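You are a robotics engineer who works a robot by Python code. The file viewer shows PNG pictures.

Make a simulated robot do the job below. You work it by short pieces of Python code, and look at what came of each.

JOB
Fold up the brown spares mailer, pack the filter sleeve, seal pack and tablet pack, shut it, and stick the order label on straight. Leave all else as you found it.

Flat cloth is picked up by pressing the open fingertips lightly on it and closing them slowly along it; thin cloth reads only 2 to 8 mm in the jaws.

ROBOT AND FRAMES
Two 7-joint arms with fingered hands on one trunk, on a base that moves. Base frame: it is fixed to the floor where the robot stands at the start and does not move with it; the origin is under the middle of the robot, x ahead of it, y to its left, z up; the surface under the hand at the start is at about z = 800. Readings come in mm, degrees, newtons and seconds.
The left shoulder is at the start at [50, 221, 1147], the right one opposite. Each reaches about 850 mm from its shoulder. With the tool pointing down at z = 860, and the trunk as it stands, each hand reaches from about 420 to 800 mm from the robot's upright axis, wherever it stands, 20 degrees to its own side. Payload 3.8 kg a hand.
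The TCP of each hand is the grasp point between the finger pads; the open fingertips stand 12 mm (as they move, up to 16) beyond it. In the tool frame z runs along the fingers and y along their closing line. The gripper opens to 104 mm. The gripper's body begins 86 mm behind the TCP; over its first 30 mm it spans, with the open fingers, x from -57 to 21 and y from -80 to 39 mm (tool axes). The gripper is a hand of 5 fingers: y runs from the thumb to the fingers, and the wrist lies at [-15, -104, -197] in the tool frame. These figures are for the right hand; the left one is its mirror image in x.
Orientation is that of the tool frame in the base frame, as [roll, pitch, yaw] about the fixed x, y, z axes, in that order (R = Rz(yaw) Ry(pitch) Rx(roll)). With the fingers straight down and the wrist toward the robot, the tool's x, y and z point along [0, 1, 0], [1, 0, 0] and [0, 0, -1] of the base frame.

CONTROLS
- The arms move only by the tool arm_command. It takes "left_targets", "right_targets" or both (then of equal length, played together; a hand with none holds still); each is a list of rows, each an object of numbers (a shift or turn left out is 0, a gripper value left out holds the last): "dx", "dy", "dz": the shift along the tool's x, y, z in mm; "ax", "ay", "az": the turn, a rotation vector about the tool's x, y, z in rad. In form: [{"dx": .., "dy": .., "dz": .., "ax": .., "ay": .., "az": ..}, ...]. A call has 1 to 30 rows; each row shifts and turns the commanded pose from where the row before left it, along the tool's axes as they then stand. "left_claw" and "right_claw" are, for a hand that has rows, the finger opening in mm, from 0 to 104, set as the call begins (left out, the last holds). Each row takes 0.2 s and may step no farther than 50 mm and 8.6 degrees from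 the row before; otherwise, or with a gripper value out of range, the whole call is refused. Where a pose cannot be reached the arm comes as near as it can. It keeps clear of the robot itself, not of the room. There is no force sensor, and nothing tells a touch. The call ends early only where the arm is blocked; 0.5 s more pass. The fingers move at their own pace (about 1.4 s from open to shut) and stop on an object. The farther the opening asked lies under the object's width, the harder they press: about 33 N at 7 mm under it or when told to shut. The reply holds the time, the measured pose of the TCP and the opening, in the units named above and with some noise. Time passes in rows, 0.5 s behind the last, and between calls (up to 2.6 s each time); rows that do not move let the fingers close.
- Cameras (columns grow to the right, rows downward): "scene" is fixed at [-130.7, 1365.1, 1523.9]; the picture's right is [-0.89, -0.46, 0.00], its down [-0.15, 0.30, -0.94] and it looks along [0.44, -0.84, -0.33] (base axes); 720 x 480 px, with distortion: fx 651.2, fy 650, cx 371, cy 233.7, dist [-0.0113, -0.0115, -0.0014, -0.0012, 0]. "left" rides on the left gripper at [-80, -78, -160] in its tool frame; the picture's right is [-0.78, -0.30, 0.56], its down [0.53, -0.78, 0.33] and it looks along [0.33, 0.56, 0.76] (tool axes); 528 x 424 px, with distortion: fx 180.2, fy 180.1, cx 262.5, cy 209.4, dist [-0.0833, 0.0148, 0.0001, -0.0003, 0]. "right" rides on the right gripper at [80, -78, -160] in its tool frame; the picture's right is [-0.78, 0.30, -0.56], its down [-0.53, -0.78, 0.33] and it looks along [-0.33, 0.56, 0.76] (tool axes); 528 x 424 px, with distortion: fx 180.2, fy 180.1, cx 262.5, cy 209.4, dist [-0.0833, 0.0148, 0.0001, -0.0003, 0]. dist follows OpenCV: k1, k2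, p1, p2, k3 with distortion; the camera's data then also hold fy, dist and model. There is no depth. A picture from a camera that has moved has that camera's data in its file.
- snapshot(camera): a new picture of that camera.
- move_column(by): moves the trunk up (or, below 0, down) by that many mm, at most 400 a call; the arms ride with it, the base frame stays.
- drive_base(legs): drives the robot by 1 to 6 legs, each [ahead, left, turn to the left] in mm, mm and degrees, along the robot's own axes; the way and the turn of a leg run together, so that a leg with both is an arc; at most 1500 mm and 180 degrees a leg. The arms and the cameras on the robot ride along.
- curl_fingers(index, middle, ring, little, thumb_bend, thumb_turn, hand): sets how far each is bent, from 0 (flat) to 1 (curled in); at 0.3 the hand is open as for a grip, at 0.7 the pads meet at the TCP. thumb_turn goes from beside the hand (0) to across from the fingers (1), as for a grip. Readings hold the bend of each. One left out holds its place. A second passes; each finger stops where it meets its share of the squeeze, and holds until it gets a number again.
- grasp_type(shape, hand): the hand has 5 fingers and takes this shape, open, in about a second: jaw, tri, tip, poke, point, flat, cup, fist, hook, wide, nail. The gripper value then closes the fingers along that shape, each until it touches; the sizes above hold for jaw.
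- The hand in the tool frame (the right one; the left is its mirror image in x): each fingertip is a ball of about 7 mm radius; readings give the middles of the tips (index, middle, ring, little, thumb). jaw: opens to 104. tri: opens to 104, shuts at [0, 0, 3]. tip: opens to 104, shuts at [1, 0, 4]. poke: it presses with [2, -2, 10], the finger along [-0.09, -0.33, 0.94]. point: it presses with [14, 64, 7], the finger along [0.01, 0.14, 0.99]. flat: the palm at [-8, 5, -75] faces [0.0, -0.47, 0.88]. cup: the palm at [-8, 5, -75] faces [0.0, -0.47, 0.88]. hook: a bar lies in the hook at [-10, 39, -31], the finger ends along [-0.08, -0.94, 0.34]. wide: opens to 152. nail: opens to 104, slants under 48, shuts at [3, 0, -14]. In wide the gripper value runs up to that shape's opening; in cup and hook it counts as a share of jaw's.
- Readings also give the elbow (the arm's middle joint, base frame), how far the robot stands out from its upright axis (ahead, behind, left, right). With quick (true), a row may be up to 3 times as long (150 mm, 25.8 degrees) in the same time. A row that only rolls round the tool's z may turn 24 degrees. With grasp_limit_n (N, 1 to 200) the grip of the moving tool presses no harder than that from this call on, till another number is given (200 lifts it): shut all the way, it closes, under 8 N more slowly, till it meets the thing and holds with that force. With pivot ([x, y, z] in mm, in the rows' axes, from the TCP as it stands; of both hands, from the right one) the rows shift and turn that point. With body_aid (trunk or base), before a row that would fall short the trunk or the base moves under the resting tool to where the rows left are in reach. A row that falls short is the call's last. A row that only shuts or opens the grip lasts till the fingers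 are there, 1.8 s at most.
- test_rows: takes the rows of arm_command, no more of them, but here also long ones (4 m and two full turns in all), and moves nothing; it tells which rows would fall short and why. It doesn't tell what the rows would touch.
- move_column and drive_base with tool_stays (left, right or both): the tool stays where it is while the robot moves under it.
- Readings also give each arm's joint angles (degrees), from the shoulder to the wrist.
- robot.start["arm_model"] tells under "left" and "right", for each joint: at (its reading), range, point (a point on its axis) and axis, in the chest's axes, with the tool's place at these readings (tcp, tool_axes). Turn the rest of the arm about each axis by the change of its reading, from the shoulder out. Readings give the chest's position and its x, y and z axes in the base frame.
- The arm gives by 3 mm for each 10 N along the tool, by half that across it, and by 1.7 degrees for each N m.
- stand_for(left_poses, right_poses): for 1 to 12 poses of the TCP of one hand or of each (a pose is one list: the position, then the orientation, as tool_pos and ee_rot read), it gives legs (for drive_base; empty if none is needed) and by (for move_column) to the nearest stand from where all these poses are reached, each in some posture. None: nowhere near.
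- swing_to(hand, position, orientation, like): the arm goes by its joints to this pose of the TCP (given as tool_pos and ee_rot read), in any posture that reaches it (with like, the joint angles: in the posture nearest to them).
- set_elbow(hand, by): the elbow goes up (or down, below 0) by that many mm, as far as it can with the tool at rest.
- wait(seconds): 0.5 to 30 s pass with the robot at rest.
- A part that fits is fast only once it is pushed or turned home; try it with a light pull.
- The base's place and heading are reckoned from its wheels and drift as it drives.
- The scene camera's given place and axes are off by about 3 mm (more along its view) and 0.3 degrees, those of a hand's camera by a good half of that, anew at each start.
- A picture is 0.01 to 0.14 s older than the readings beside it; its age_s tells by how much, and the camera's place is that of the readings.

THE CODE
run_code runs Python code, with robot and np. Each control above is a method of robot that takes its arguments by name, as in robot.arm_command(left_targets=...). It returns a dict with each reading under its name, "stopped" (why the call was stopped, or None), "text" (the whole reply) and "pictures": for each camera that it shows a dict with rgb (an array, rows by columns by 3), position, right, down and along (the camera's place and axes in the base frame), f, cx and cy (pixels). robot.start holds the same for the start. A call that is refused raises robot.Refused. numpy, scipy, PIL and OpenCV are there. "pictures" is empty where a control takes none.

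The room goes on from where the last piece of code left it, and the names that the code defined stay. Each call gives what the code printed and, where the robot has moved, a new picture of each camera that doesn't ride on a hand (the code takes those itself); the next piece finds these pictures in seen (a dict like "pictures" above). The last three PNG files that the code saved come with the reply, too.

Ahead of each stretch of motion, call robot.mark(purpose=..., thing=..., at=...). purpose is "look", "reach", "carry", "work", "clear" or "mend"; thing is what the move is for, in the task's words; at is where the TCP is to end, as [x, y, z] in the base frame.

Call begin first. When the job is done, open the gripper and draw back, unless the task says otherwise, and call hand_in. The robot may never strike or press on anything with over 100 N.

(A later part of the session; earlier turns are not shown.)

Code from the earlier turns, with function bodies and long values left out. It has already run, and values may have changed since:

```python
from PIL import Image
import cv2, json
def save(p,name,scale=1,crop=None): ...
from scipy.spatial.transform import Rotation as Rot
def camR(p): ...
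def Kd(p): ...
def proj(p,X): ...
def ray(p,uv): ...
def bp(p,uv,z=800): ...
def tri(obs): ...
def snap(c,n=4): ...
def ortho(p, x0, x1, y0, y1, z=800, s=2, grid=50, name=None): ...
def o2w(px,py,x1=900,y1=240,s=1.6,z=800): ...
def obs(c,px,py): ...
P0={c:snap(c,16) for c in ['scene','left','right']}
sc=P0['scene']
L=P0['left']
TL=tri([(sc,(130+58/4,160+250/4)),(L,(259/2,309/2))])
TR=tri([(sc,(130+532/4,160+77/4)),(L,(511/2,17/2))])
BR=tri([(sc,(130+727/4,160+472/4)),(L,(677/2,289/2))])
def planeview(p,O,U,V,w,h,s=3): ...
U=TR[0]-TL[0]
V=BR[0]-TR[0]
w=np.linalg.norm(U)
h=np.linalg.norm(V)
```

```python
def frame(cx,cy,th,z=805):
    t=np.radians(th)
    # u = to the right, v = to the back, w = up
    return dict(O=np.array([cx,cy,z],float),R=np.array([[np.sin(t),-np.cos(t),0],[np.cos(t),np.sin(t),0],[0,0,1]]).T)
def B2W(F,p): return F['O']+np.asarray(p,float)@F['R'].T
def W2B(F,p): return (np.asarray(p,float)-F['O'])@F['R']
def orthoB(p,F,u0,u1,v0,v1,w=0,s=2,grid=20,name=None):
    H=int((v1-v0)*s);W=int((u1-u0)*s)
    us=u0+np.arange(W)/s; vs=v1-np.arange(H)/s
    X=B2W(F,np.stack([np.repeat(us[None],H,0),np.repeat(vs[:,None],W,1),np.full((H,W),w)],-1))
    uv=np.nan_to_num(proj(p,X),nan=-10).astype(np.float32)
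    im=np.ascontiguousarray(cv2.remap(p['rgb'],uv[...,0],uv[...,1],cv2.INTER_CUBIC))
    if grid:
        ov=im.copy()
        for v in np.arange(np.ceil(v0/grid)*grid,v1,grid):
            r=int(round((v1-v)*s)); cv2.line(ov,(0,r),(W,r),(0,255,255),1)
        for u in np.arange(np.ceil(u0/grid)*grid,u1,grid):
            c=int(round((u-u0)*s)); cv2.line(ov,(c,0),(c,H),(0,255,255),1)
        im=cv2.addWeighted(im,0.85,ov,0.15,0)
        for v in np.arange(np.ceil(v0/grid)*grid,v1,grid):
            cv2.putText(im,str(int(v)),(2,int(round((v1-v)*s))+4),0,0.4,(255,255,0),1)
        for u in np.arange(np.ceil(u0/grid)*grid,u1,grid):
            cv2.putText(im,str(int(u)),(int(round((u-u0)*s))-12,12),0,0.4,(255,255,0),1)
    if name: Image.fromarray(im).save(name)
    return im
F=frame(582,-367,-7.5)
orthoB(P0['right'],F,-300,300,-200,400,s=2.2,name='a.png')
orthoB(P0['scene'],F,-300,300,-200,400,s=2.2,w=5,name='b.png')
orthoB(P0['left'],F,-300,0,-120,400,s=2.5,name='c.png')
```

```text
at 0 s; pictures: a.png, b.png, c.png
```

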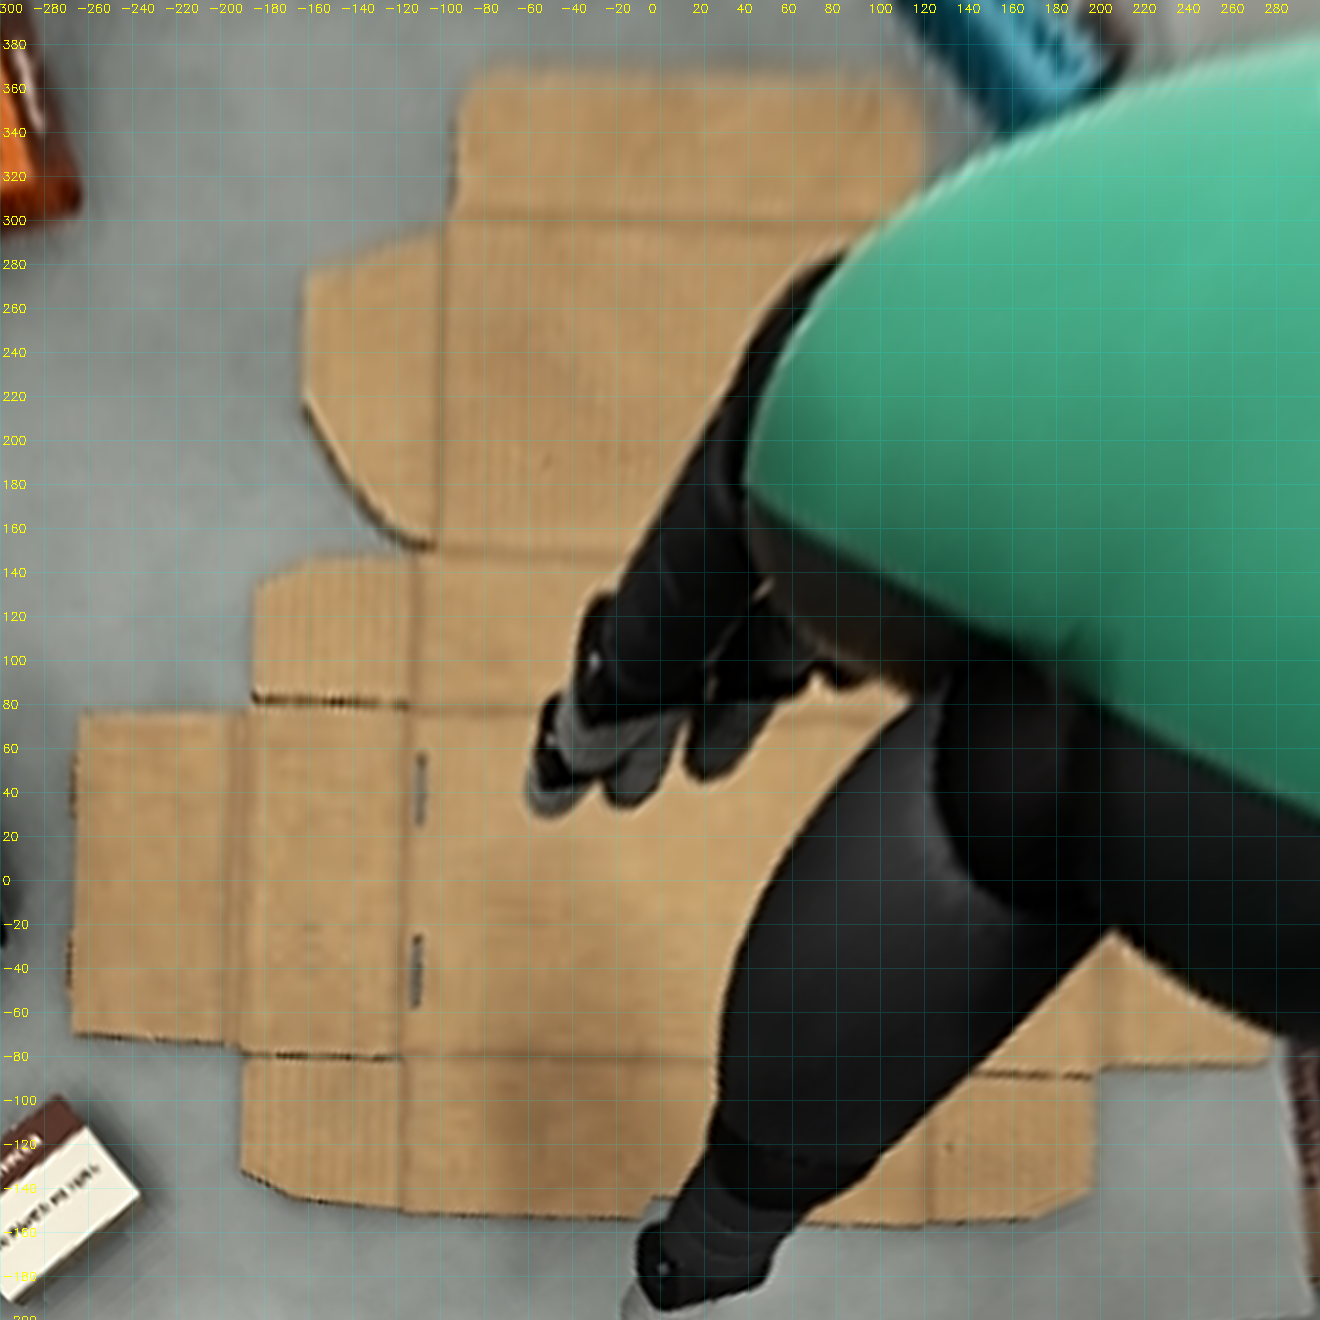

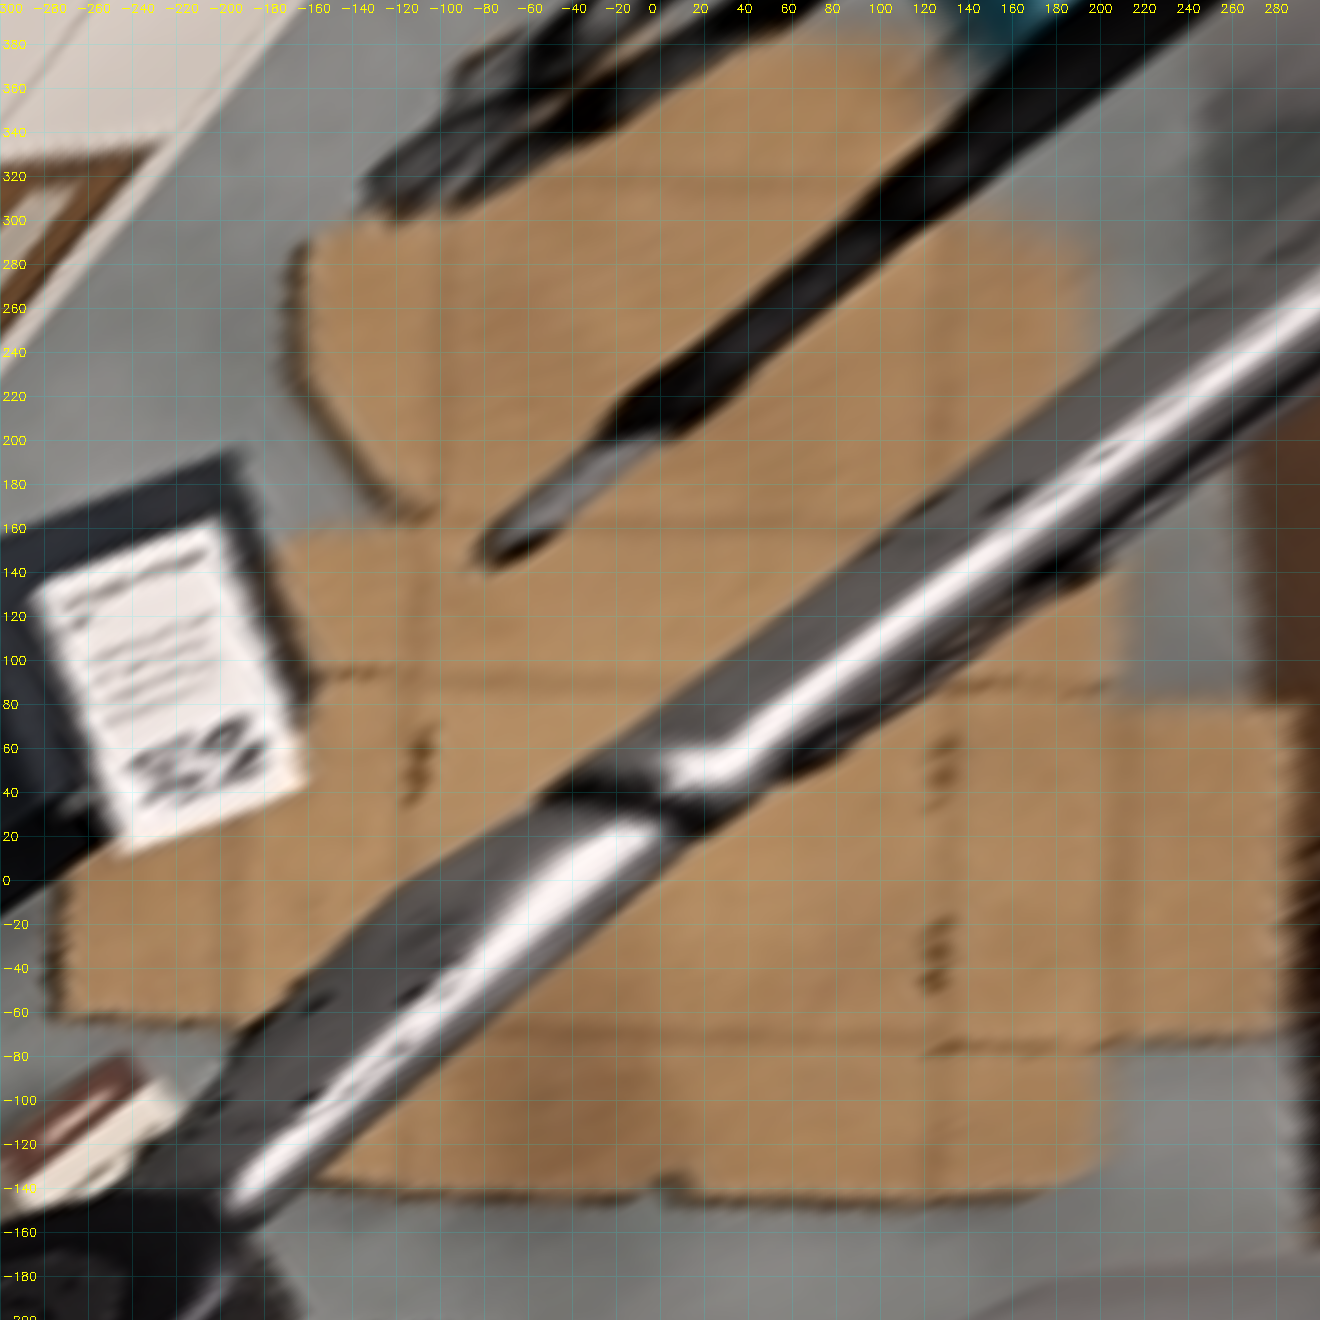

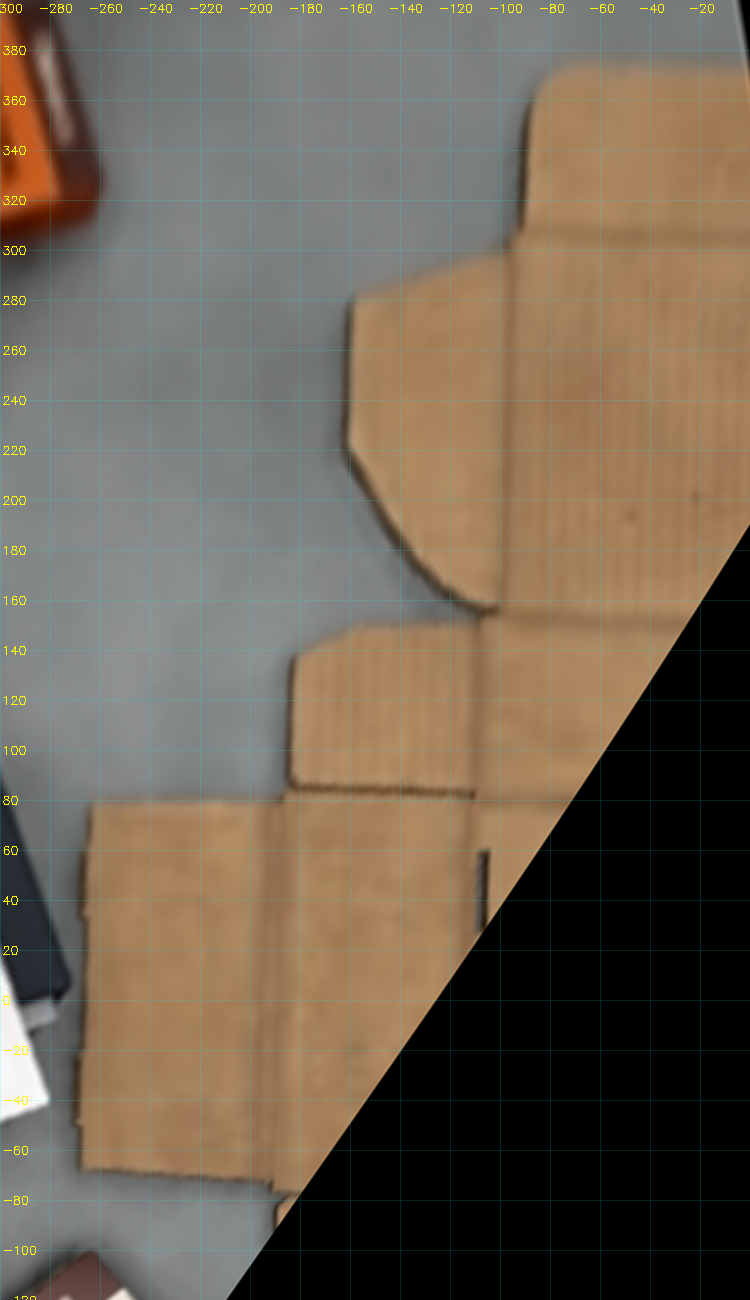

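```python
save(P0['right'],'a.png',7,(210,160,370,330))
save(P0['left'],'b.png',7,(180,160,330,330))
save(P0['scene'],'c.png',3,(300,130,720,480))
```

```text
at 0 s; pictures: a.png, b.png, c.png
```

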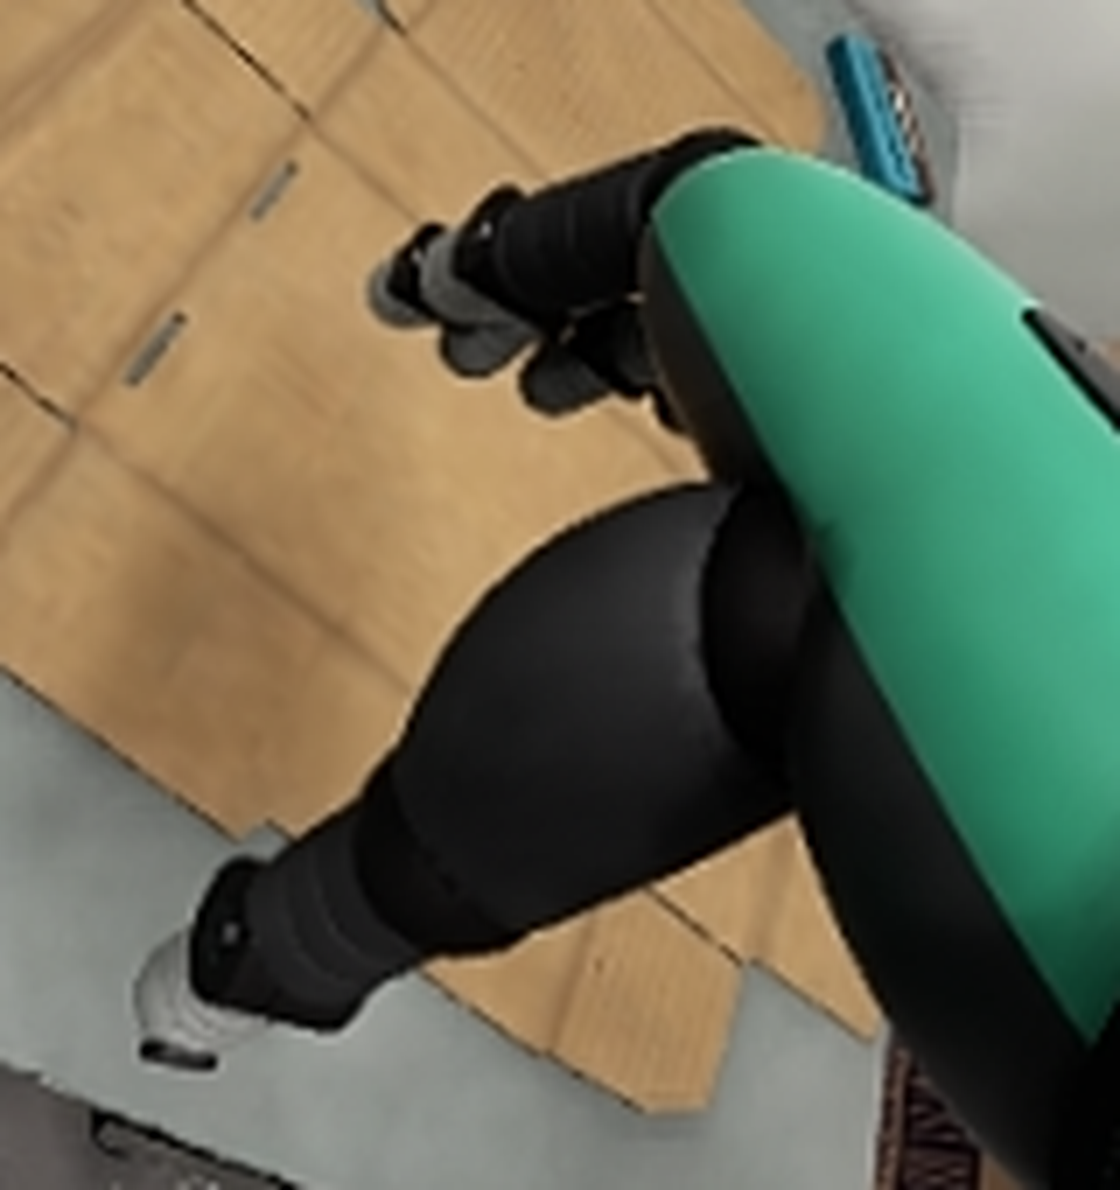

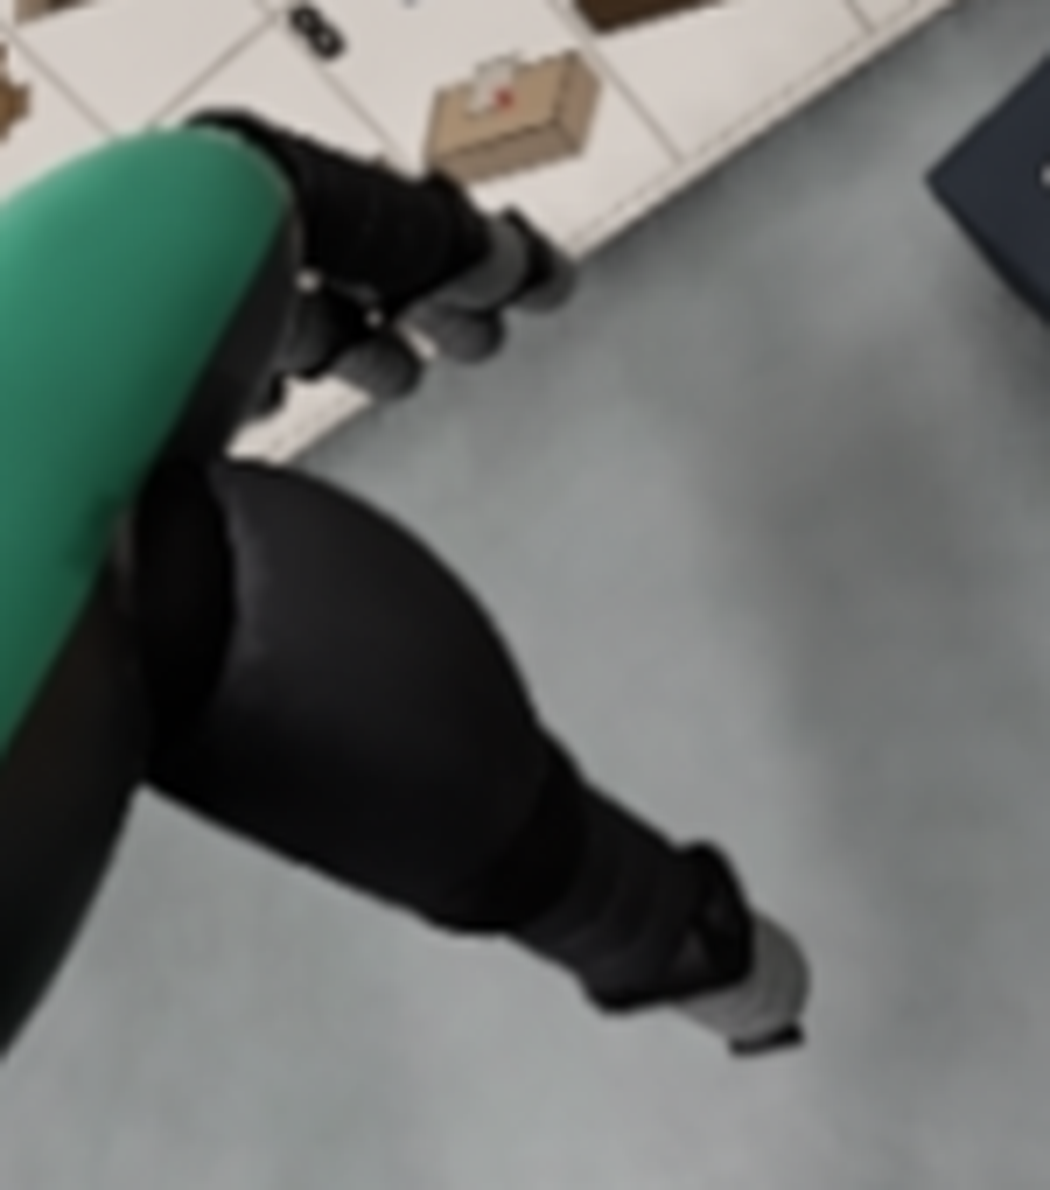

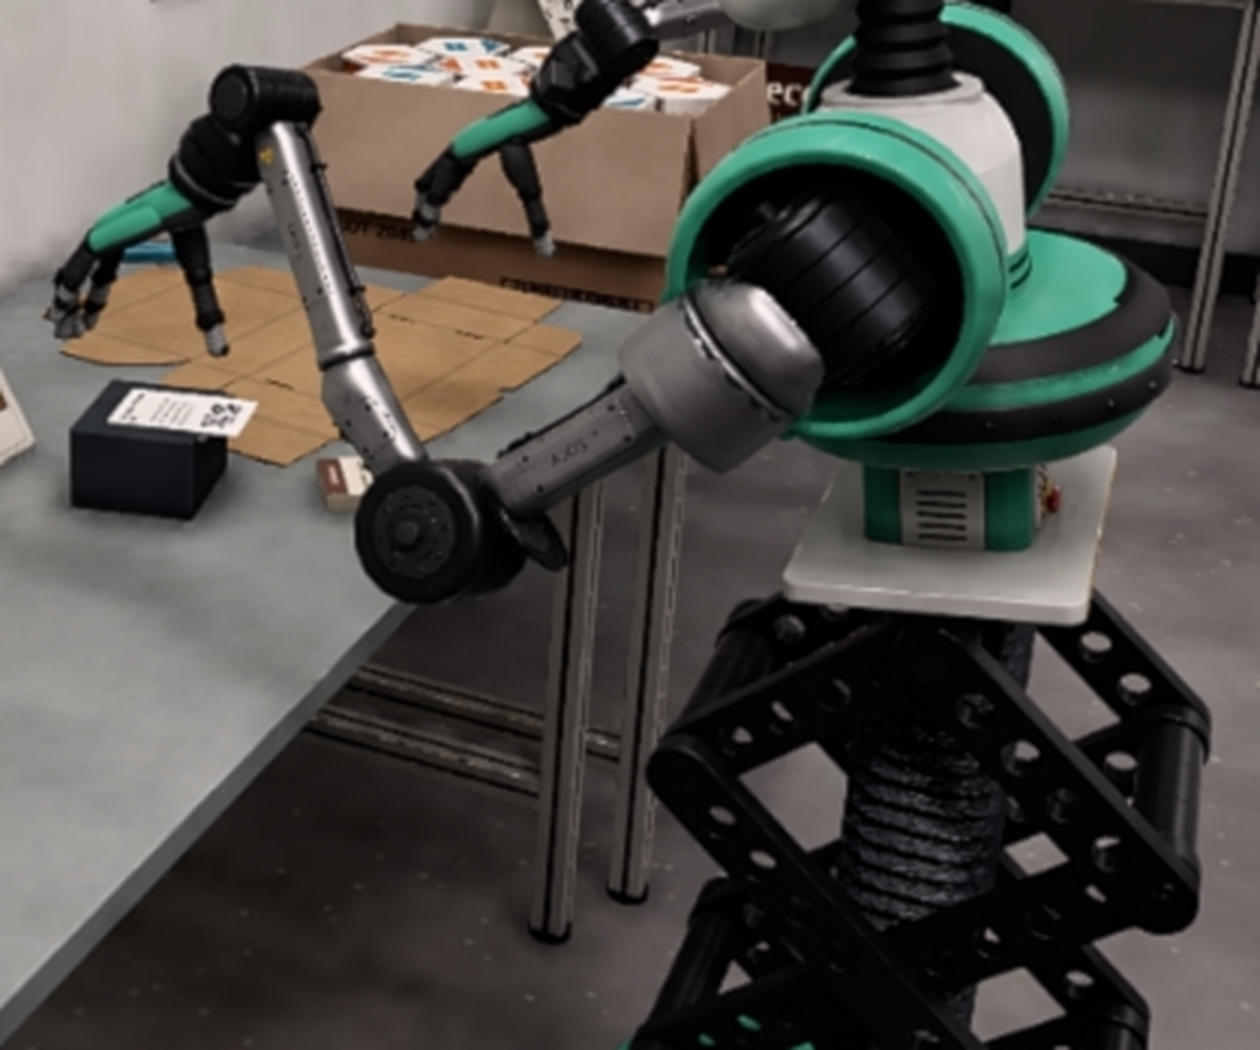

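```python
sc=P0['scene'];Rr=P0['right']
print('leg feet',bp(sc,[(483.3,441.7),(509,429)],0))
print('table corners',bp(sc,[(21,371),(298,479),(400,372)],803))
print('table right',bp(Rr,[(663/2,713/2),(0,428/2)],803))
print('carton bottom',bp(sc,[(300+335/3,130+262/3),(300+655/3,130+312/3)],803))
print('carton top far',tri([(sc,(300+298/3,130+72/3)),(Rr,(826/2,401/2))]))
def bpy(p,uv,y):
    v=ray(p,uv); t=(y-p['position'][1])/v[:,1]; return p['position']+v*t[:,None]
print('carton top near',bpy(sc,[(300+692/3,130+118/3),(300+298/3,130+72/3)],-650))
print('scissor',bpy(sc,[(300+650/3,130+770/3),(300+1195/3,130+900/3),(300+785/3,130+585/3),(300+1088/3,130+615/3)],130))
for z in (200,300): print('base',z,bp(Rr,[(40/2,556/2),(245/2,640/2),(270/2,680/2),(140/2,848/2),(170/2,598/2)],z))
print('base tri',tri([(Rr,(35/2,560/2)),(L,(1050/2,727/2))]))
# arm model
AM=robot.start['arm_model']
def FK(side,q):
    m=AM[side]; R=np.eye(3); t=np.zeros(3); pts=[];axs=[]
    for i in range(7):
        a=np.array(m['axis'][i],float);a/=np.linalg.norm(a);p=np.array(m['point'][i],float)
        pts.append(R@p+t);axs.append(R@a)
        Ri=Rot.from_rotvec(a*np.radians(q[i]-m['at'][i])).as_matrix()
        t=t+R@(p-Ri@p); R=R@Ri
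    return R@np.array(m['tcp'])+t, R@np.array(m['tool_axes']).T, np.array(pts),np.array(axs)
for s in AM:
    p,R,pts,axs=FK(s,AM[s]['at'])
    print(s,(pts-p)@R, axs[-1]@R, np.linalg.norm(pts[3]-pts[1]),np.linalg.norm(pts[5]-pts[3]))
    for e in (2,10,20,30,45): 
        q=list(AM[s]['at']);q[3]=e;pp=FK(s,q)[2];print(e,np.linalg.norm(pp[5]-pp[1]),end='; ')
```

```text
leg feet [[ 4.28901933e+02 -6.01914529e+02  0.00000000e+00]
 [ 3.66445952e+02 -7.20187077e+02 -2.27373675e-13]]
table corners [[1060.48949047  658.54627357  803.        ]
 [ 368.1164166   663.42218819  803.        ]
 [ 360.71185378  294.327265    803.        ]]
table right [[ 351.18415655 -640.96741158  803.        ]
 [ 362.1083877    19.91542336  803.        ]]
carton bottom [[ 766.27316432 -666.07835856  803.        ]
 [ 378.35533927 -666.2704469   803.        ]]
carton top far (array([ 865.46084083, -765.90941221, 1001.49441343]), [array([-0.1,  0.6]), array([ 0.8, -0.2])])
carton top near [[ 351.55188029 -650.         1030.00779067]
 [ 811.07977425 -650.         1032.21477791]]
scissor [[ 155.07971821  130.          734.68018341]
 [-205.89769011  130.          742.06182544]
 [  74.57137487  130.          904.84546302]
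 [-114.2760326   130.          928.30764328]]
base 200 [[ 228.98522522  162.7740205   200.        ]
 [ 215.40214218 -195.09658748  200.        ]
 [ 167.00828765 -274.81464476  200.        ]
 [ -74.6948599  -230.03386494  200.        ]
 [ 236.32686284  -39.7777649   200.        ]]
base 300 [[ 242.01239086  127.69403098  300.        ]
 [ 229.86076352 -192.46231754  300.        ]
 [ 186.56690419 -263.77927278  300.        ]
 [ -29.66431296 -223.71772363  300.        ]
 [ 248.58032866  -53.51179747  300.        ]]
base tri (array([316.92155877, -32.85310166, 731.48129749]), [array([ 21.8, -11.3]), array([21.5, 28.7])])
left [[  19.1984  -512.50774 -145.41223]
 [  88.1984  -512.49394 -145.41913]
 [ 103.69033 -453.45296  -82.58384]
 [ 130.26564 -294.07656   46.03122]
 [  94.94433 -216.1913   -21.56817]
 [  15.00818 -104.45652 -197.26846]
 [  15.00427  -71.32364 -153.26626]] [ 7.10555631e-05 -6.01774623e-01 -7.98618772e-01] 293.4895057749084 329.30692370492307
2 620.9070509667689; 10 622.7753910948642; 20 620.8585850246159; 30 614.2325253175575; 45 595.584860870594; right [[  97.9513  -378.8249  -158.20694]
 [  28.9513  -378.7904  -158.19314]
 [ -55.94942 -373.32635 -179.22176]
 [-251.53447 -331.14965 -230.66324]
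 [-187.68218 -242.97525 -224.4768 ]
 [ -14.99678 -104.41595 -197.29022]
 [ -14.9695   -71.27675 -153.37922]] [-4.38003405e-06  6.01803129e-01  7.98632709e-01] 293.5928132635402 329.33973340609845
2 621.047328516184; 10 622.912004306188; 20 620.9896256229579; 30 614.3569305728638; 45 595.6974288417308;
at 0 s; pictures: none, as the robot has not moved
```

```python
def pose(r,side): return np.array(r[side+'_tool_pos'],float),Rot.from_euler('xyz',r[side+'_ee_rot'],degrees=True).as_matrix()
def toolcam(side):
    p=dict(P0[side]); pos,R=pose(robot.start,side)
    p['position']=np.array([80 if side=='right' else -80,-78,-160.])
    for k in ['right','down','along']: p[k]=P0[side][k]@R
    return p
TC={s:toolcam(s) for s in ['left','right']}
print({k:TC['right'][k] for k in ['right','down','along']})
def bpx(p,uv,x):
    v=ray(p,uv); t=(x-p['position'][0])/v[:,0]; return p['position']+v*t[:,None]
z7=lambda a,b:(210+a/7-0.5,160+b/7-0.5)
for n,uv,x in [('tip',(398,292),6),('DIP',(430,258),8),('PIP',(500,250),9),('MCP',(720,200),12),('ttip',(180,995),0),('nailA',(143,1050),5),('nailB',(213,1060),-5),('tIP',(280,950),0),('tMCP',(440,850),0),('tCMC',(750,620),0)]:
    print(n,bpx(TC['right'],[z7(*uv)],x).round(1))
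print((proj(TC['right'],np.array(robot.start['right_fingertips']))-[210,160]+0.5)*7)
print((proj(TC['left'],np.array(robot.start['left_fingertips']))-[180,160]+0.5)*7)
# side view of both hands from the scene camera, drawn in the tool's y-z plane
ims=[]
for s,x in (('left',15),('right',0)):
    pos,R=pose(robot.start,s)
    im=planeview(sc,pos+R@np.array([x,120,-260]),-R[:,1],R[:,2],290,290,2.2).copy()
    for y in range(-160,121,40):
        c=int((120-y)*2.2); cv2.line(im,(c,0),(c,700),(0,200,200),1);cv2.putText(im,str(y),(c,12),0,0.4,(255,255,0),1)
    for z in range(-240,30,40):
        c=int((z+260)*2.2); cv2.line(im,(0,c),(700,c),(0,200,200),1);cv2.putText(im,str(z),(0,c),0,0.4,(255,255,0),1)
    ims.append(im)
save(np.hstack(ims),'a.png')
```

```text
{'right': array([-0.77460992,  0.29752851, -0.55803436]), 'down': array([-0.53583464, -0.77744292,  0.3293089 ]), 'along': array([-0.33585922,  0.55415617,  0.76168332])}
tip [[ 6.  56.4  5.7]]
DIP [[ 8.  56.9 -6.3]]
PIP [[  9.   45.  -30.8]]
MCP [[ 12.   23.7 -81. ]]
ttip [[  0.  -61.8   4.4]]
nailA [[  5.  -69.8  -1.4]]
nailB [[ -5.  -67.8  -0.8]]
tIP [[  0.  -55.1 -17.2]]
tMCP [[  0.  -43.3 -43.8]]
tCMC [[  0.  -22.7 -82.8]]
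[[409.99218481 279.03503618]
 [481.95710443 330.15793097]
 [562.55436361 370.81327356]
 [686.92355168 396.83504924]
 [196.44044376 971.06240258]]
[[538.37581851 280.42227164]
 [473.44912747 332.43711641]
 [386.05210582 369.13897705]
 [261.20600042 388.25757643]
 [752.85039651 976.44472847]]
at 0 s; pictures: a.png
```

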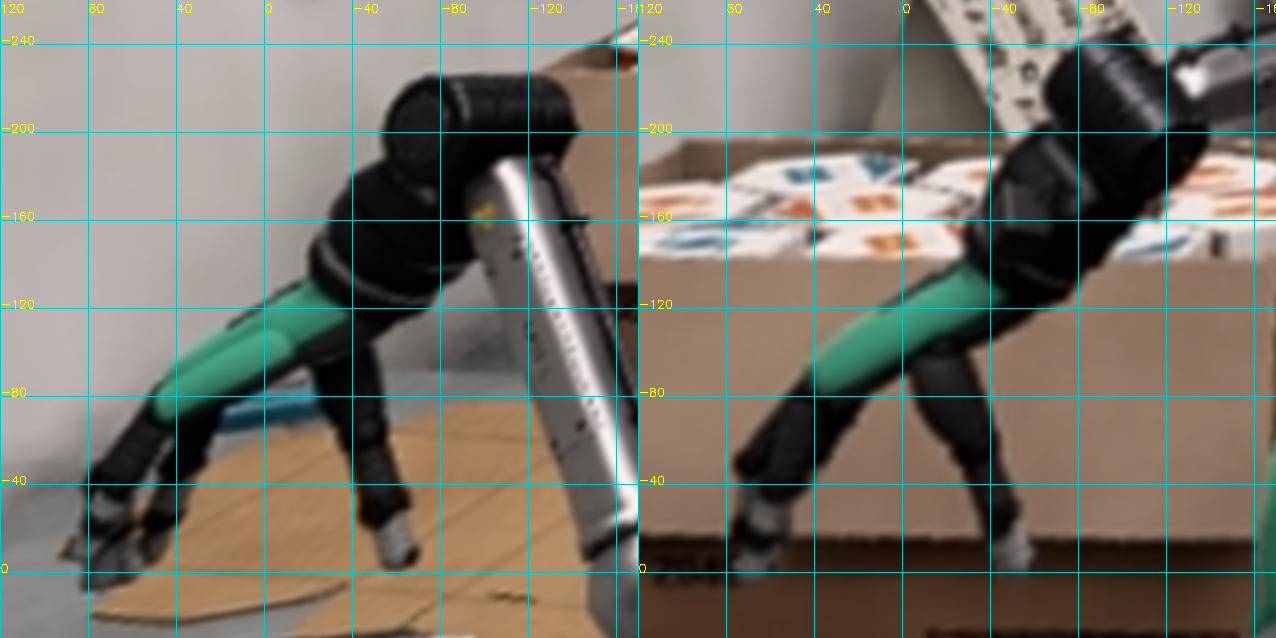

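```python
from scipy.spatial.transform import Slerp
from scipy.optimize import least_squares
np.set_printoptions(precision=1,suppress=True,linewidth=160)
F=frame(579,-373,-8.8,805)
RD=np.array([[0,1,0],[1,0,0],[0,0,-1.]]).T   # default tool orientation in the base frame
def Rx(a): return Rot.from_euler('x',a,degrees=True).as_matrix()
def Ry(a): return Rot.from_euler('y',a,degrees=True).as_matrix()
def Rz(a): return Rot.from_euler('z',a,degrees=True).as_matrix()
TB=np.array([[-1,0,0],[0,1,0],[0,0,-1.]]).T   # default tool orientation in the box frame
def ori(yaw=0,tilt=0,roll=0):
    # box frame; yaw: to the left; tilt: fingers (tool z) swing forward; roll: about the heading, + tips the top of the hand to the right
    return Rz(yaw)@Ry(roll)@Rx(tilt)@TB
def eul(R): return Rot.from_matrix(R).as_euler('xyz',degrees=True)
def ang(R1,R2): return np.degrees(np.linalg.norm(Rot.from_matrix(R1.T@R2).as_rotvec()))
def TP(pt,Rb,tp=(0,0,0),Fr=None):
    # pose of the TCP that puts tool point tp at box point pt
    Fr=Fr or F; R=Fr['R']@Rb
    return B2W(Fr,pt)-R@np.asarray(tp,float),R
ST=dict(robot.start)
def chest(r=None):
    r=r or ST; return np.array(r['chest position'],float),np.array(r['chest axes'],float).T
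def chest_at(x,y,h,dz=0):
    c,A=chest(robot.start); return np.array([x,y,dz])+Rz(h)@c,Rz(h)@A
def FKw(side,q,ch):
    p,R,pts,axs=FK(side,q); c,A=ch
    return c+A@p,A@R,c+pts@A.T
def IK(side,pos,R,ch,q0,ez=None,w=0.02):
    lo,hi=np.array(AM[side]['range']).T
    q0=np.clip(q0,lo+.1,hi-.1)
    def f(q):
        p,Rr,pts=FKw(side,q,ch)
        e=[p-pos,200*Rot.from_matrix(Rr.T@R).as_rotvec(),w*(q-q0)]
        if ez is not None: e.append([0.05*(pts[3][2]-ez)])
        return np.concatenate(e)
    s=least_squares(f,q0,bounds=(lo,hi))
    p,Rr,pts=FKw(side,s.x,ch)
    return s.x,np.linalg.norm(p-pos),ang(Rr,R),pts[3],pts[5]
ch=chest_at(70,-270,-8.8)
thumb=(0,-20,0)
qL=np.array([20,60,0,100,50,-50,40.])
print(np.array(robot.start['left_joint angles']),FKw('left',robot.start['right_joint angles'],chest())[0],FKw('left',np.array(robot.start['right_joint angles'])*[1,1,-1,1,-1,1,-1],chest())[0])
qR0=np.array(robot.start['right_joint angles']);qL0=qR0*[1,1,-1,1,-1,1,-1]
for name,side,pt,o,tp in [('front','left',(-40,-155,7),ori(-10,20),thumb),('flap','left',(-160,190,7),ori(-45,15),thumb),('lid115','left',(-120,35,115),Rx(70)@ori(-60,15),thumb),('side','left',(-170,-80,7),ori(0,20),thumb),('hold','right',(30,10,7),ori(20,-10),(0,0,0)),('sideR','right',(170,-80,7),ori(0,20),thumb)]:
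    for ez in (1000,1100,1200):
        q,e,a,el,wr=IK(side,*TP(pt,o,tp),ch,qL0 if side=='left' else qR0,ez)
        print(name,ez,q,round(e,1),round(a,1),el,wr)
```

```text
[  51.3   10.2  -19.   106.9   12.3 -109.1   22.3] [428.6 250.1 990.1] [ 463.   245.1 1122.8]
front 1000 [ 111.7   12.5 -138.3  133.9 -164.    84.8  -43.5] 0.7 0.5 [ 442.9  -59.2 1194.4] [ 297.5 -250.7  969.4]
front 1100 [ 112.4   11.9 -139.   134.  -164.    84.4  -42.4] 0.4 0.3 [ 442.3  -62.2 1197.9] [ 297.7 -249.5  969. ]
front 1200 [ 113.2   11.2 -139.6  134.1 -164.    84.   -41.3] 0.0 0.0 [ 441.6  -65.3 1201.5] [ 297.8 -248.3  968.6]
flap 1000 [ -66.   147.    38.6   77.8 -141.2   -7.1 -111.7] 69.3 6.6 [ 423.6   44.4 1195.6] [ 653.1 -103.4 1011.4]
flap 1100 [ -66.   147.    38.6   77.8 -141.2   -7.1 -111.7] 69.3 6.6 [ 423.6   44.4 1195.6] [ 653.1 -103.4 1011.4]
flap 1200 [ -66.   147.    38.6   77.8 -141.3   -7.1 -111.6] 69.3 6.6 [ 423.6   44.4 1195.6] [ 653.1 -103.4 1011.4]
lid115 1000 [ 32.1  54.2 -52.5 112.6  66.8  16.1 -71.3] 0.0 0.0 [279.8 147.2 981.9] [ 476.1 -111.7  927.6]
lid115 1100 [  76.6   59.4 -104.3  112.6   92.3   37.8  -80.1] 0.0 0.0 [ 345.8  150.9 1077.7] [ 476.1 -111.7  927.6]
lid115 1200 [ 111.1   43.5 -147.   112.6  107.7   61.1  -74.8] 0.0 0.0 [ 402.2   94.  1174. ] [ 476.  -111.7  927.7]
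side 1000 [ 120.1   33.9 -147.   131.  -164.    70.6  -50.7] 6.9 4.8 [ 415.5   51.6 1219.3] [ 391.  -175.5  982.1]
side 1100 [ 120.2   33.9 -147.   131.  -164.    70.6  -50.7] 7.0 4.8 [ 415.4   51.7 1219.4] [ 391.  -175.5  982.2]
side 1200 [ 120.2   33.9 -147.   131.1 -164.    70.6  -50.8] 7.1 4.8 [ 415.4   51.8 1219.5] [ 391.  -175.5  982.4]
hold 1000 [-66.  147.   51.1 103.5  66.8 -37.4  64.9] 21.8 4.4 [ 313.8 -672.7 1200.7] [ 499.  -460.1 1030.6]
hold 1100 [-66.  147.   51.1 103.5  66.8 -37.4  64.9] 21.8 4.4 [ 313.8 -672.7 1200.7] [ 499.1 -460.1 1030.6]
hold 1200 [-66.  147.   51.1 103.5  66.8 -37.4  64.9] 21.8 4.4 [ 313.8 -672.7 1200.7] [ 499.1 -460.1 1030.6]
sideR 1000 [ 15.1  61.6 -40.8 133.4  -4.7 -61.3  71. ] 0.0 0.0 [  88.4 -747.   995.8] [ 326.6 -521.2  968.6]
sideR 1100 [ 63.3  70.7 -91.8 133.4  -3.9 -62.7  92.4] 0.0 0.0 [ 145.3 -774.2 1076.1] [ 326.6 -521.2  968.6]
sideR 1200 [ 115.    56.8 -147.   133.4   -2.3  -64.1  118.4] 0.0 0.0 [ 220.5 -755.3 1174.5] [ 326.6 -521.1  968.6]
at 0 s; pictures: none, as the robot has not moved
```

```python
qN=np.array([30,60,-45,110,20,-60,60.])
for name,side,pt,o,tp in [('front','left',(-40,-155,7),ori(-10,20),thumb),('front2','left',(-40,-155,7),ori(-30,20),thumb),('flap','left',(-160,190,7),ori(-45,15),thumb),('lid115','left',(-120,35,115),Rx(70)@ori(-60,15),thumb),('side','left',(-170,-80,7),ori(0,20),thumb),('hold','right',(30,10,7),ori(20,-10),(0,0,0)),('sideR','right',(170,-80,7),ori(0,20),thumb)]:
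    for ez in (950,1050,1150):
        q,e,a,el,wr=IK(side,*TP(pt,o,tp),ch,qN,ez,w=0.005)
        print(name,ez,q,round(e,1),round(a,1),el,wr)
print(robot.stand_for(left_poses=[[950,-115,815]+list(eul(RD))]))
print(robot.stand_for(right_poses=[[945,-570,815]+list(eul(RD))]))
print(robot.stand_for(right_poses=[[945,-570,815]+list(eul(Ry(-25)@RD))]))
```

```text
front 950 [ 43.   39.4 -82.3 134.1 -15.7 -84.2  77.5] 0.0 0.0 [319.2  79.8 949.8] [ 297.8 -248.2  968.5]
front 1050 [  77.8   35.7 -112.3  134.1   -3.   -88.3  102.4] 0.0 0.0 [ 406.4   51.8 1049.6] [ 297.8 -248.2  968.5]
front 1150 [ 102.5   21.8 -132.2  134.1    9.4  -87.   125.6] 0.0 0.0 [ 443.2  -14.8 1149.5] [ 297.8 -248.2  968.5]
front2 950 [ 30.7  46.9 -66.7 135.8  -5.7 -59.2  55.7] 0.0 0.0 [276.7 118.9 949.9] [ 326.9 -206.1  968.5]
front2 1050 [  73.1   48.6 -106.7  135.8   -6.1  -61.8   85.1] 0.0 0.0 [ 372.   109.9 1049.5] [ 326.9 -206.1  968.5]
front2 1150 [ 103.2   35.  -134.5  135.8   -5.1  -64.2  111.5] 0.0 0.0 [ 425.3   50.9 1149.5] [ 326.9 -206.1  968.5]
flap 950 [ 59.4   1.8   0.4  42.4  42.2 -59.9 -56.9] 0.2 0.0 [398.  -87.3 988.8] [ 724.7 -128.   980.6]
flap 1050 [ 75.6  23.3 -73.1  42.2 107.6 -37.1 -48.8] 0.0 0.0 [ 425.   -10.5 1048.8] [ 725.  -128.   980.7]
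flap 1150 [  92.6   21.6 -119.3   42.3  164.   -27.   -67.8] 0.1 0.0 [ 440.9  -18.9 1106.8] [ 724.9 -128.1  980.8]
lid115 950 [ 21.4  47.6 -38.9 112.6  36.6   9.2 -47.3] 0.0 0.0 [254.3 130.8 948.3] [ 476.  -111.8  927.6]
lid115 1050 [ 62.4  60.2 -88.  112.6  87.3  31.3 -80.1] 0.0 0.0 [ 327.2  155.7 1049.2] [ 476.  -111.8  927.6]
lid115 1150 [ 104.5   49.4 -138.   112.6  103.6   54.7  -76.9] 0.0 0.0 [ 388.9  115.8 1149.1] [ 476.  -111.8  927.6]
side 950 [ 17.6  49.8 -44.3 132.1  -9.1 -68.5  65.6] 0.0 0.0 [239.  140.  950.1] [ 383.1 -155.5  968.5]
side 1050 [ 62.3  60.9 -90.8 132.1  -3.7 -71.3  91.6] 0.0 0.0 [ 324.2  158.2 1049.5] [ 383.1 -155.5  968.5]
side 1150 [ 104.4   50.6 -134.4  132.1    2.   -71.6  115.8] 0.0 0.0 [ 386.   119.7 1149.4] [ 383.1 -155.5  968.5]
hold 950 [ 48.3  23.9 -47.9  96.9  33.  -82.8  27.9] 0.0 0.0 [ 261.6 -622.5  950.1] [ 519.9 -432.2 1024.4]
hold 1050 [ 74.6  34.9 -81.3  96.9  51.5 -67.4  45.2] 0.0 0.0 [ 297.5 -673.7 1049.8] [ 519.9 -432.2 1024.4]
hold 1150 [ 101.    31.9 -113.8   97.    65.4  -50.3   57.4] 0.0 0.0 [ 324.7 -666.1 1149.5] [ 519.9 -432.2 1024.4]
sideR 950 [  2.1  50.4 -25.8 133.4  -4.9 -60.3  57.3] 0.0 0.0 [  58.2 -711.1  950.1] [ 326.6 -521.1  968.5]
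sideR 1050 [ 43.7  69.7 -71.3 133.4  -4.3 -62.3  85.6] 0.0 0.0 [ 126.1 -769.6 1049.6] [ 326.6 -521.1  968.5]
sideR 1150 [ 106.7   62.3 -137.8  133.4   -2.8  -63.8  111.4] 0.0 0.0 [ 200.6 -766.  1149.2] [ 326.6 -521.1  968.6]
{'stopped': None, 'text': 'legs: [[300.0, -150.0, 0.0]]\nby: -100.0', 'legs': [[300.0, -150.0, 0.0]], 'by': -100.0, 'pictures': {}}
{'stopped': None, 'text': 'legs: [[300.0, -150.0, 0.0]]\nby: -100.0', 'legs': [[300.0, -150.0, 0.0]], 'by': -100.0, 'pictures': {}}
{'stopped': None, 'text': 'legs: [[300.0, -75.0, 0.0]]\nby: -100.0', 'legs': [[300.0, -75.0, 0.0]], 'by': -100.0, 'pictures': {}}
at 0 s; pictures: scene
```

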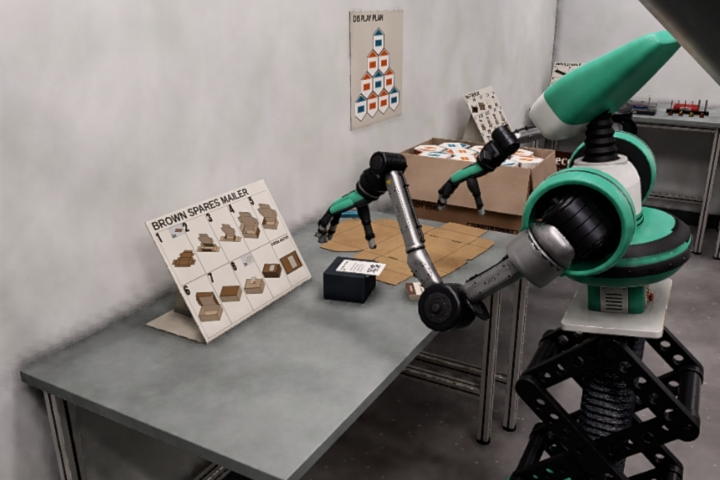

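```python
CMD={}
SIDES=('left','right')
def read(n=5):
    rs=[robot.snapshot(camera='left') for i in range(n)]
    return rs
r=read(1)[0]; print(r['text'][:300], list(r.keys()))
def upd(r,show=True):
    global ST
    ST={**ST,**{k:v for k,v in r.items() if k!='pictures'}}
    if r.get('stopped'): print('STOPPED:',r['stopped'])
    if show: status()
    return r
def status():
    for s in SIDES:
        p,R=pose(ST,s); c=CMD.get(s)
        print(s,'box',W2B(F,p),'err',((p-c[0])@F['R']) if c else None,'aerr',np.degrees(Rot.from_matrix(R@c[1].T).as_rotvec())@F['R'] if c else None,'w',ST[s+'_width'],'elbow',ST[s+'_elbow'],'q',np.round(ST[s+'_joint angles']))
def sync(*sides):
    for s in (sides or SIDES): CMD[s]=pose(ST,s)
def tips(s): 
    p,R=pose(ST,s); return W2B(F,p+np.array(ST[s+'_fingertips'])@R.T)
def resample(start,wps,n=None,v=35,wv=6.5,ease=True,smooth=0):
    P=np.array([start[0]]+[w[0] for w in wps]); Rs=Rot.from_matrix(np.array([start[1]]+[w[1] for w in wps]))
    vs=[w[2] if len(w)>2 else v for w in wps]
    d=np.array([max(np.linalg.norm(P[i+1]-P[i])/vs[i],np.degrees((Rs[i].inv()*Rs[i+1]).magnitude())/wv,1e-4) for i in range(len(wps))])
    s=np.r_[0,np.cumsum(d)]
    need=max(1,int(np.ceil(s[-1]-1e-6)))+(1 if ease and s[-1]>2 else 0)
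    n=n or need
    if ease and n>2:
        w=np.ones(n); w[0]=w[-1]=0.5
    else: w=np.ones(n)
    t=np.cumsum(w)/w.sum()*s[-1]; t=np.minimum(t,s[-1])
    pp=np.stack([np.interp(t,s,P[:,k]) for k in range(3)],1)
    if smooth and n>3:
        q=np.vstack([P[0],pp])
        for _ in range(smooth): q[1:-1]=0.25*q[:-2]+0.5*q[1:-1]+0.25*q[2:]
        pp=q[1:]
    return list(zip(pp,Slerp(s,Rs)(t).as_matrix())),need
def torows(start,poses):
    p,R=start; rows=[]
    for q,S in poses:
        d=R.T@(q-p); a=Rot.from_matrix(R.T@S).as_rotvec()
        rows.append(dict(dx=float(d[0]),dy=float(d[1]),dz=float(d[2]),ax=float(a[0]),ay=float(a[1]),az=float(a[2]))); p,R=q,S
    return rows
def plan(left=None,right=None,**kw):
    W={s:w for s,w in (('left',left),('right',right)) if w}
    n=max(resample(CMD[s],W[s],**kw)[1] for s in W)
    return {s:resample(CMD[s],W[s],n=n,**kw)[0] for s in W}
def test(left=None,right=None,**kw):
    pl=plan(left,right,**kw)
    n=len(next(iter(pl.values()))); k=int(np.ceil(n/30))
    a={s+'_targets':torows(CMD[s],pl[s][::-1][::k][::-1]) for s in pl}
    print(n,'rows:',robot.test_rows(**a)['text'])
def go(left=None,right=None,lc=None,rc=None,show=True,extra={},hold=0,**kw):
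    pl=plan(left,right,**kw)
    for s in pl: pl[s]=pl[s]+[pl[s][-1]]*hold
    n=len(next(iter(pl.values()))); k=int(np.ceil(n/30)); m=int(np.ceil(n/k))
    for i in range(0,n,m):
        a={s+'_targets':torows(CMD[s],pl[s][i:i+m]) for s in pl}
        if i==0:
            if lc is not None: a['left_claw']=lc
            if rc is not None: a['right_claw']=rc
        r=robot.arm_command(**a,**extra)
        for s in pl: CMD[s]=pl[s][i:i+m][-1]
        upd(r,False)
        if r.get('stopped'): print(r['text']); break
    if show: status()
    return r
def mark(purpose,thing,at): robot.mark(purpose=purpose,thing=thing,at=[float(round(x,1)) for x in at])
sync()
mark('reach','brown spares mailer',[500,-150,1000])
r=go(right=[(np.array([490,-140,1000.]),Rz(15)@RD)])
print(r['text'])
```

```text
taken ['stopped', 'text', 'taken', 'pictures']
left box [-497.1  -92.9  197.6] err [ 0.2 -0.3  0. ] aerr [0. 0. 0.] w 103.7 elbow [269.1, 260.4, 955.8] q [  51.   10.  -19.  107.   12. -109.   22.]
right box [-217.8 -125.6  194.5] err [-1.2 -2.  -0.5] aerr [ 0.  -0.1  0.2] w 103.8 elbow [194.3, -417.4, 1310.5] q [-27. 134.  39. 124.  83. -43.  61.]
t: 1.6
left_tool_pos: [563.2, 132.5, 1002.6]
left_ee_rot: [179.9, 0.1, 90.0]
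left_width: 103.7
left_shape: jaw
left_bend: [0.3, 0.3, 0.3, 0.3, 0.3, 0.97]
left_fingertips: [[-5.8, 57.9, 2.6], [10.8, 58.2, 4.1], [28.7, 60.1, 0.1], [42.4, 57.2, -19.2], [0.1, -59.2, 1.9]]
left_joint angles: [51.3, 10.2, -19.0, 106.9, 12.3, -109.2, 22.3]
left_elbow: [269.1, 260.4, 955.8]
right_tool_pos: [488.2, -138.5, 999.5]
right_ee_rot: [180.0, 0.1, 105.2]
right_width: 103.8
right_shape: jaw
right_bend: [0.3, 0.3, 0.3, 0.3, 0.3, 0.97]
right_fingertips: [[6.2, 57.7, 2.4], [-11.6, 59.0, 3.7], [-28.2, 59.0, -0.5], [-43.2, 56.0, -18.4], [-0.1, -58.6, 2.4]]
right_joint angles: [-27.3, 133.9, 38.9, 123.5, 82.9, -43.2, 60.6]
right_elbow: [194.3, -417.4, 1310.5]
right joints allow a turn about the tool's z of: [70.0, -130.0]
trunk travel left (down, up): [-225.0, 231.0]
robot x, y, heading: [1.1, -1.1, 0.1]
stands out: [639.0, 316.0, 325.0, 496.0]
chest position: [10.4, -0.1, 1153.4]
chest axes: [[0.99, 0.0, -0.141], [0.0, 1.0, 0.0002], [0.141, -0.0002, 0.99]]
at 2 s; pictures: scene
```

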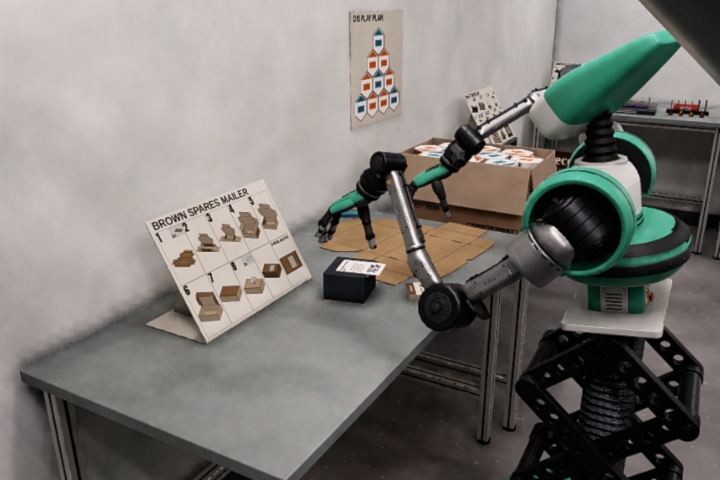

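```python
P1={c:snap(c,8) for c in ['scene','right']}
orthoB(P1['right'],F,-300,300,-200,400,s=2.2,name='a.png')
BX=(70,-270,-8.8)
def rel(pose_,b=BX):
    p,R=pose_; M=Rz(-b[2]); return M@(p-np.array([b[0],b[1],0])),M@R
pre=TP((70,10,150),ori(35,0))
p,R=rel(pre); print(p,eul(R))
q0=np.array(ST['right_joint angles'])
q1,e,a,el,wr=IK('right',p,R,chest(),qN,1130,w=0.005); print(q1,e,a,el,wr)
for t in np.linspace(0,1,9):
    pp,RR,pts=FKw('right',q0+(q1-q0)*t,chest()); print(round(t,2),pp,pts[3],pts[5])
```

```text
[528.8 -93.9 955. ] [180.   0. 125.]
[ 91.9  51.  -82.1 109.8  71.4 -60.5  27.2] 0.0002885813511384119 0.0002475148777809249 [ 255.6 -429.6 1129.6] [ 451.8 -166.1 1152.3]
0.0 [ 487.4 -138.1 1001.2] [ 193.5 -418.7 1310.7] [ 390.6 -179.8 1198.5]
0.12 [ 511.6 -251.1 1031.8] [ 135.  -458.  1298.9] [ 393.5 -269.4 1220.9]
0.25 [ 509.1 -331.9 1037. ] [  90.4 -487.9 1263.5] [ 383.  -342.6 1221.5]
0.38 [ 502.5 -367.9 1017.6] [  68.8 -506.7 1213.4] [ 375.6 -387.6 1200.7]
0.5 [ 505.2 -356.6  987.5] [  74.1 -513.4 1160.6] [ 382.3 -397.5 1169.9]
0.62 [ 516.8 -305.7  963.1] [ 104.6 -508.  1118. ] [ 403.3 -371.9 1144.1]
0.75 [ 528.2 -231.5  952.1] [ 152.5 -491.1 1095.8] [ 429.3 -316.7 1133.7]
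0.88 [ 531.7 -154.3  951.8] [ 206.8 -464.4 1099.7] [ 447.8 -243.4 1139.1]
1.0 [528.8 -93.9 955. ] [ 255.6 -429.6 1129.6] [ 451.8 -166.1 1152.3]
at 2 s; pictures: a.png
```

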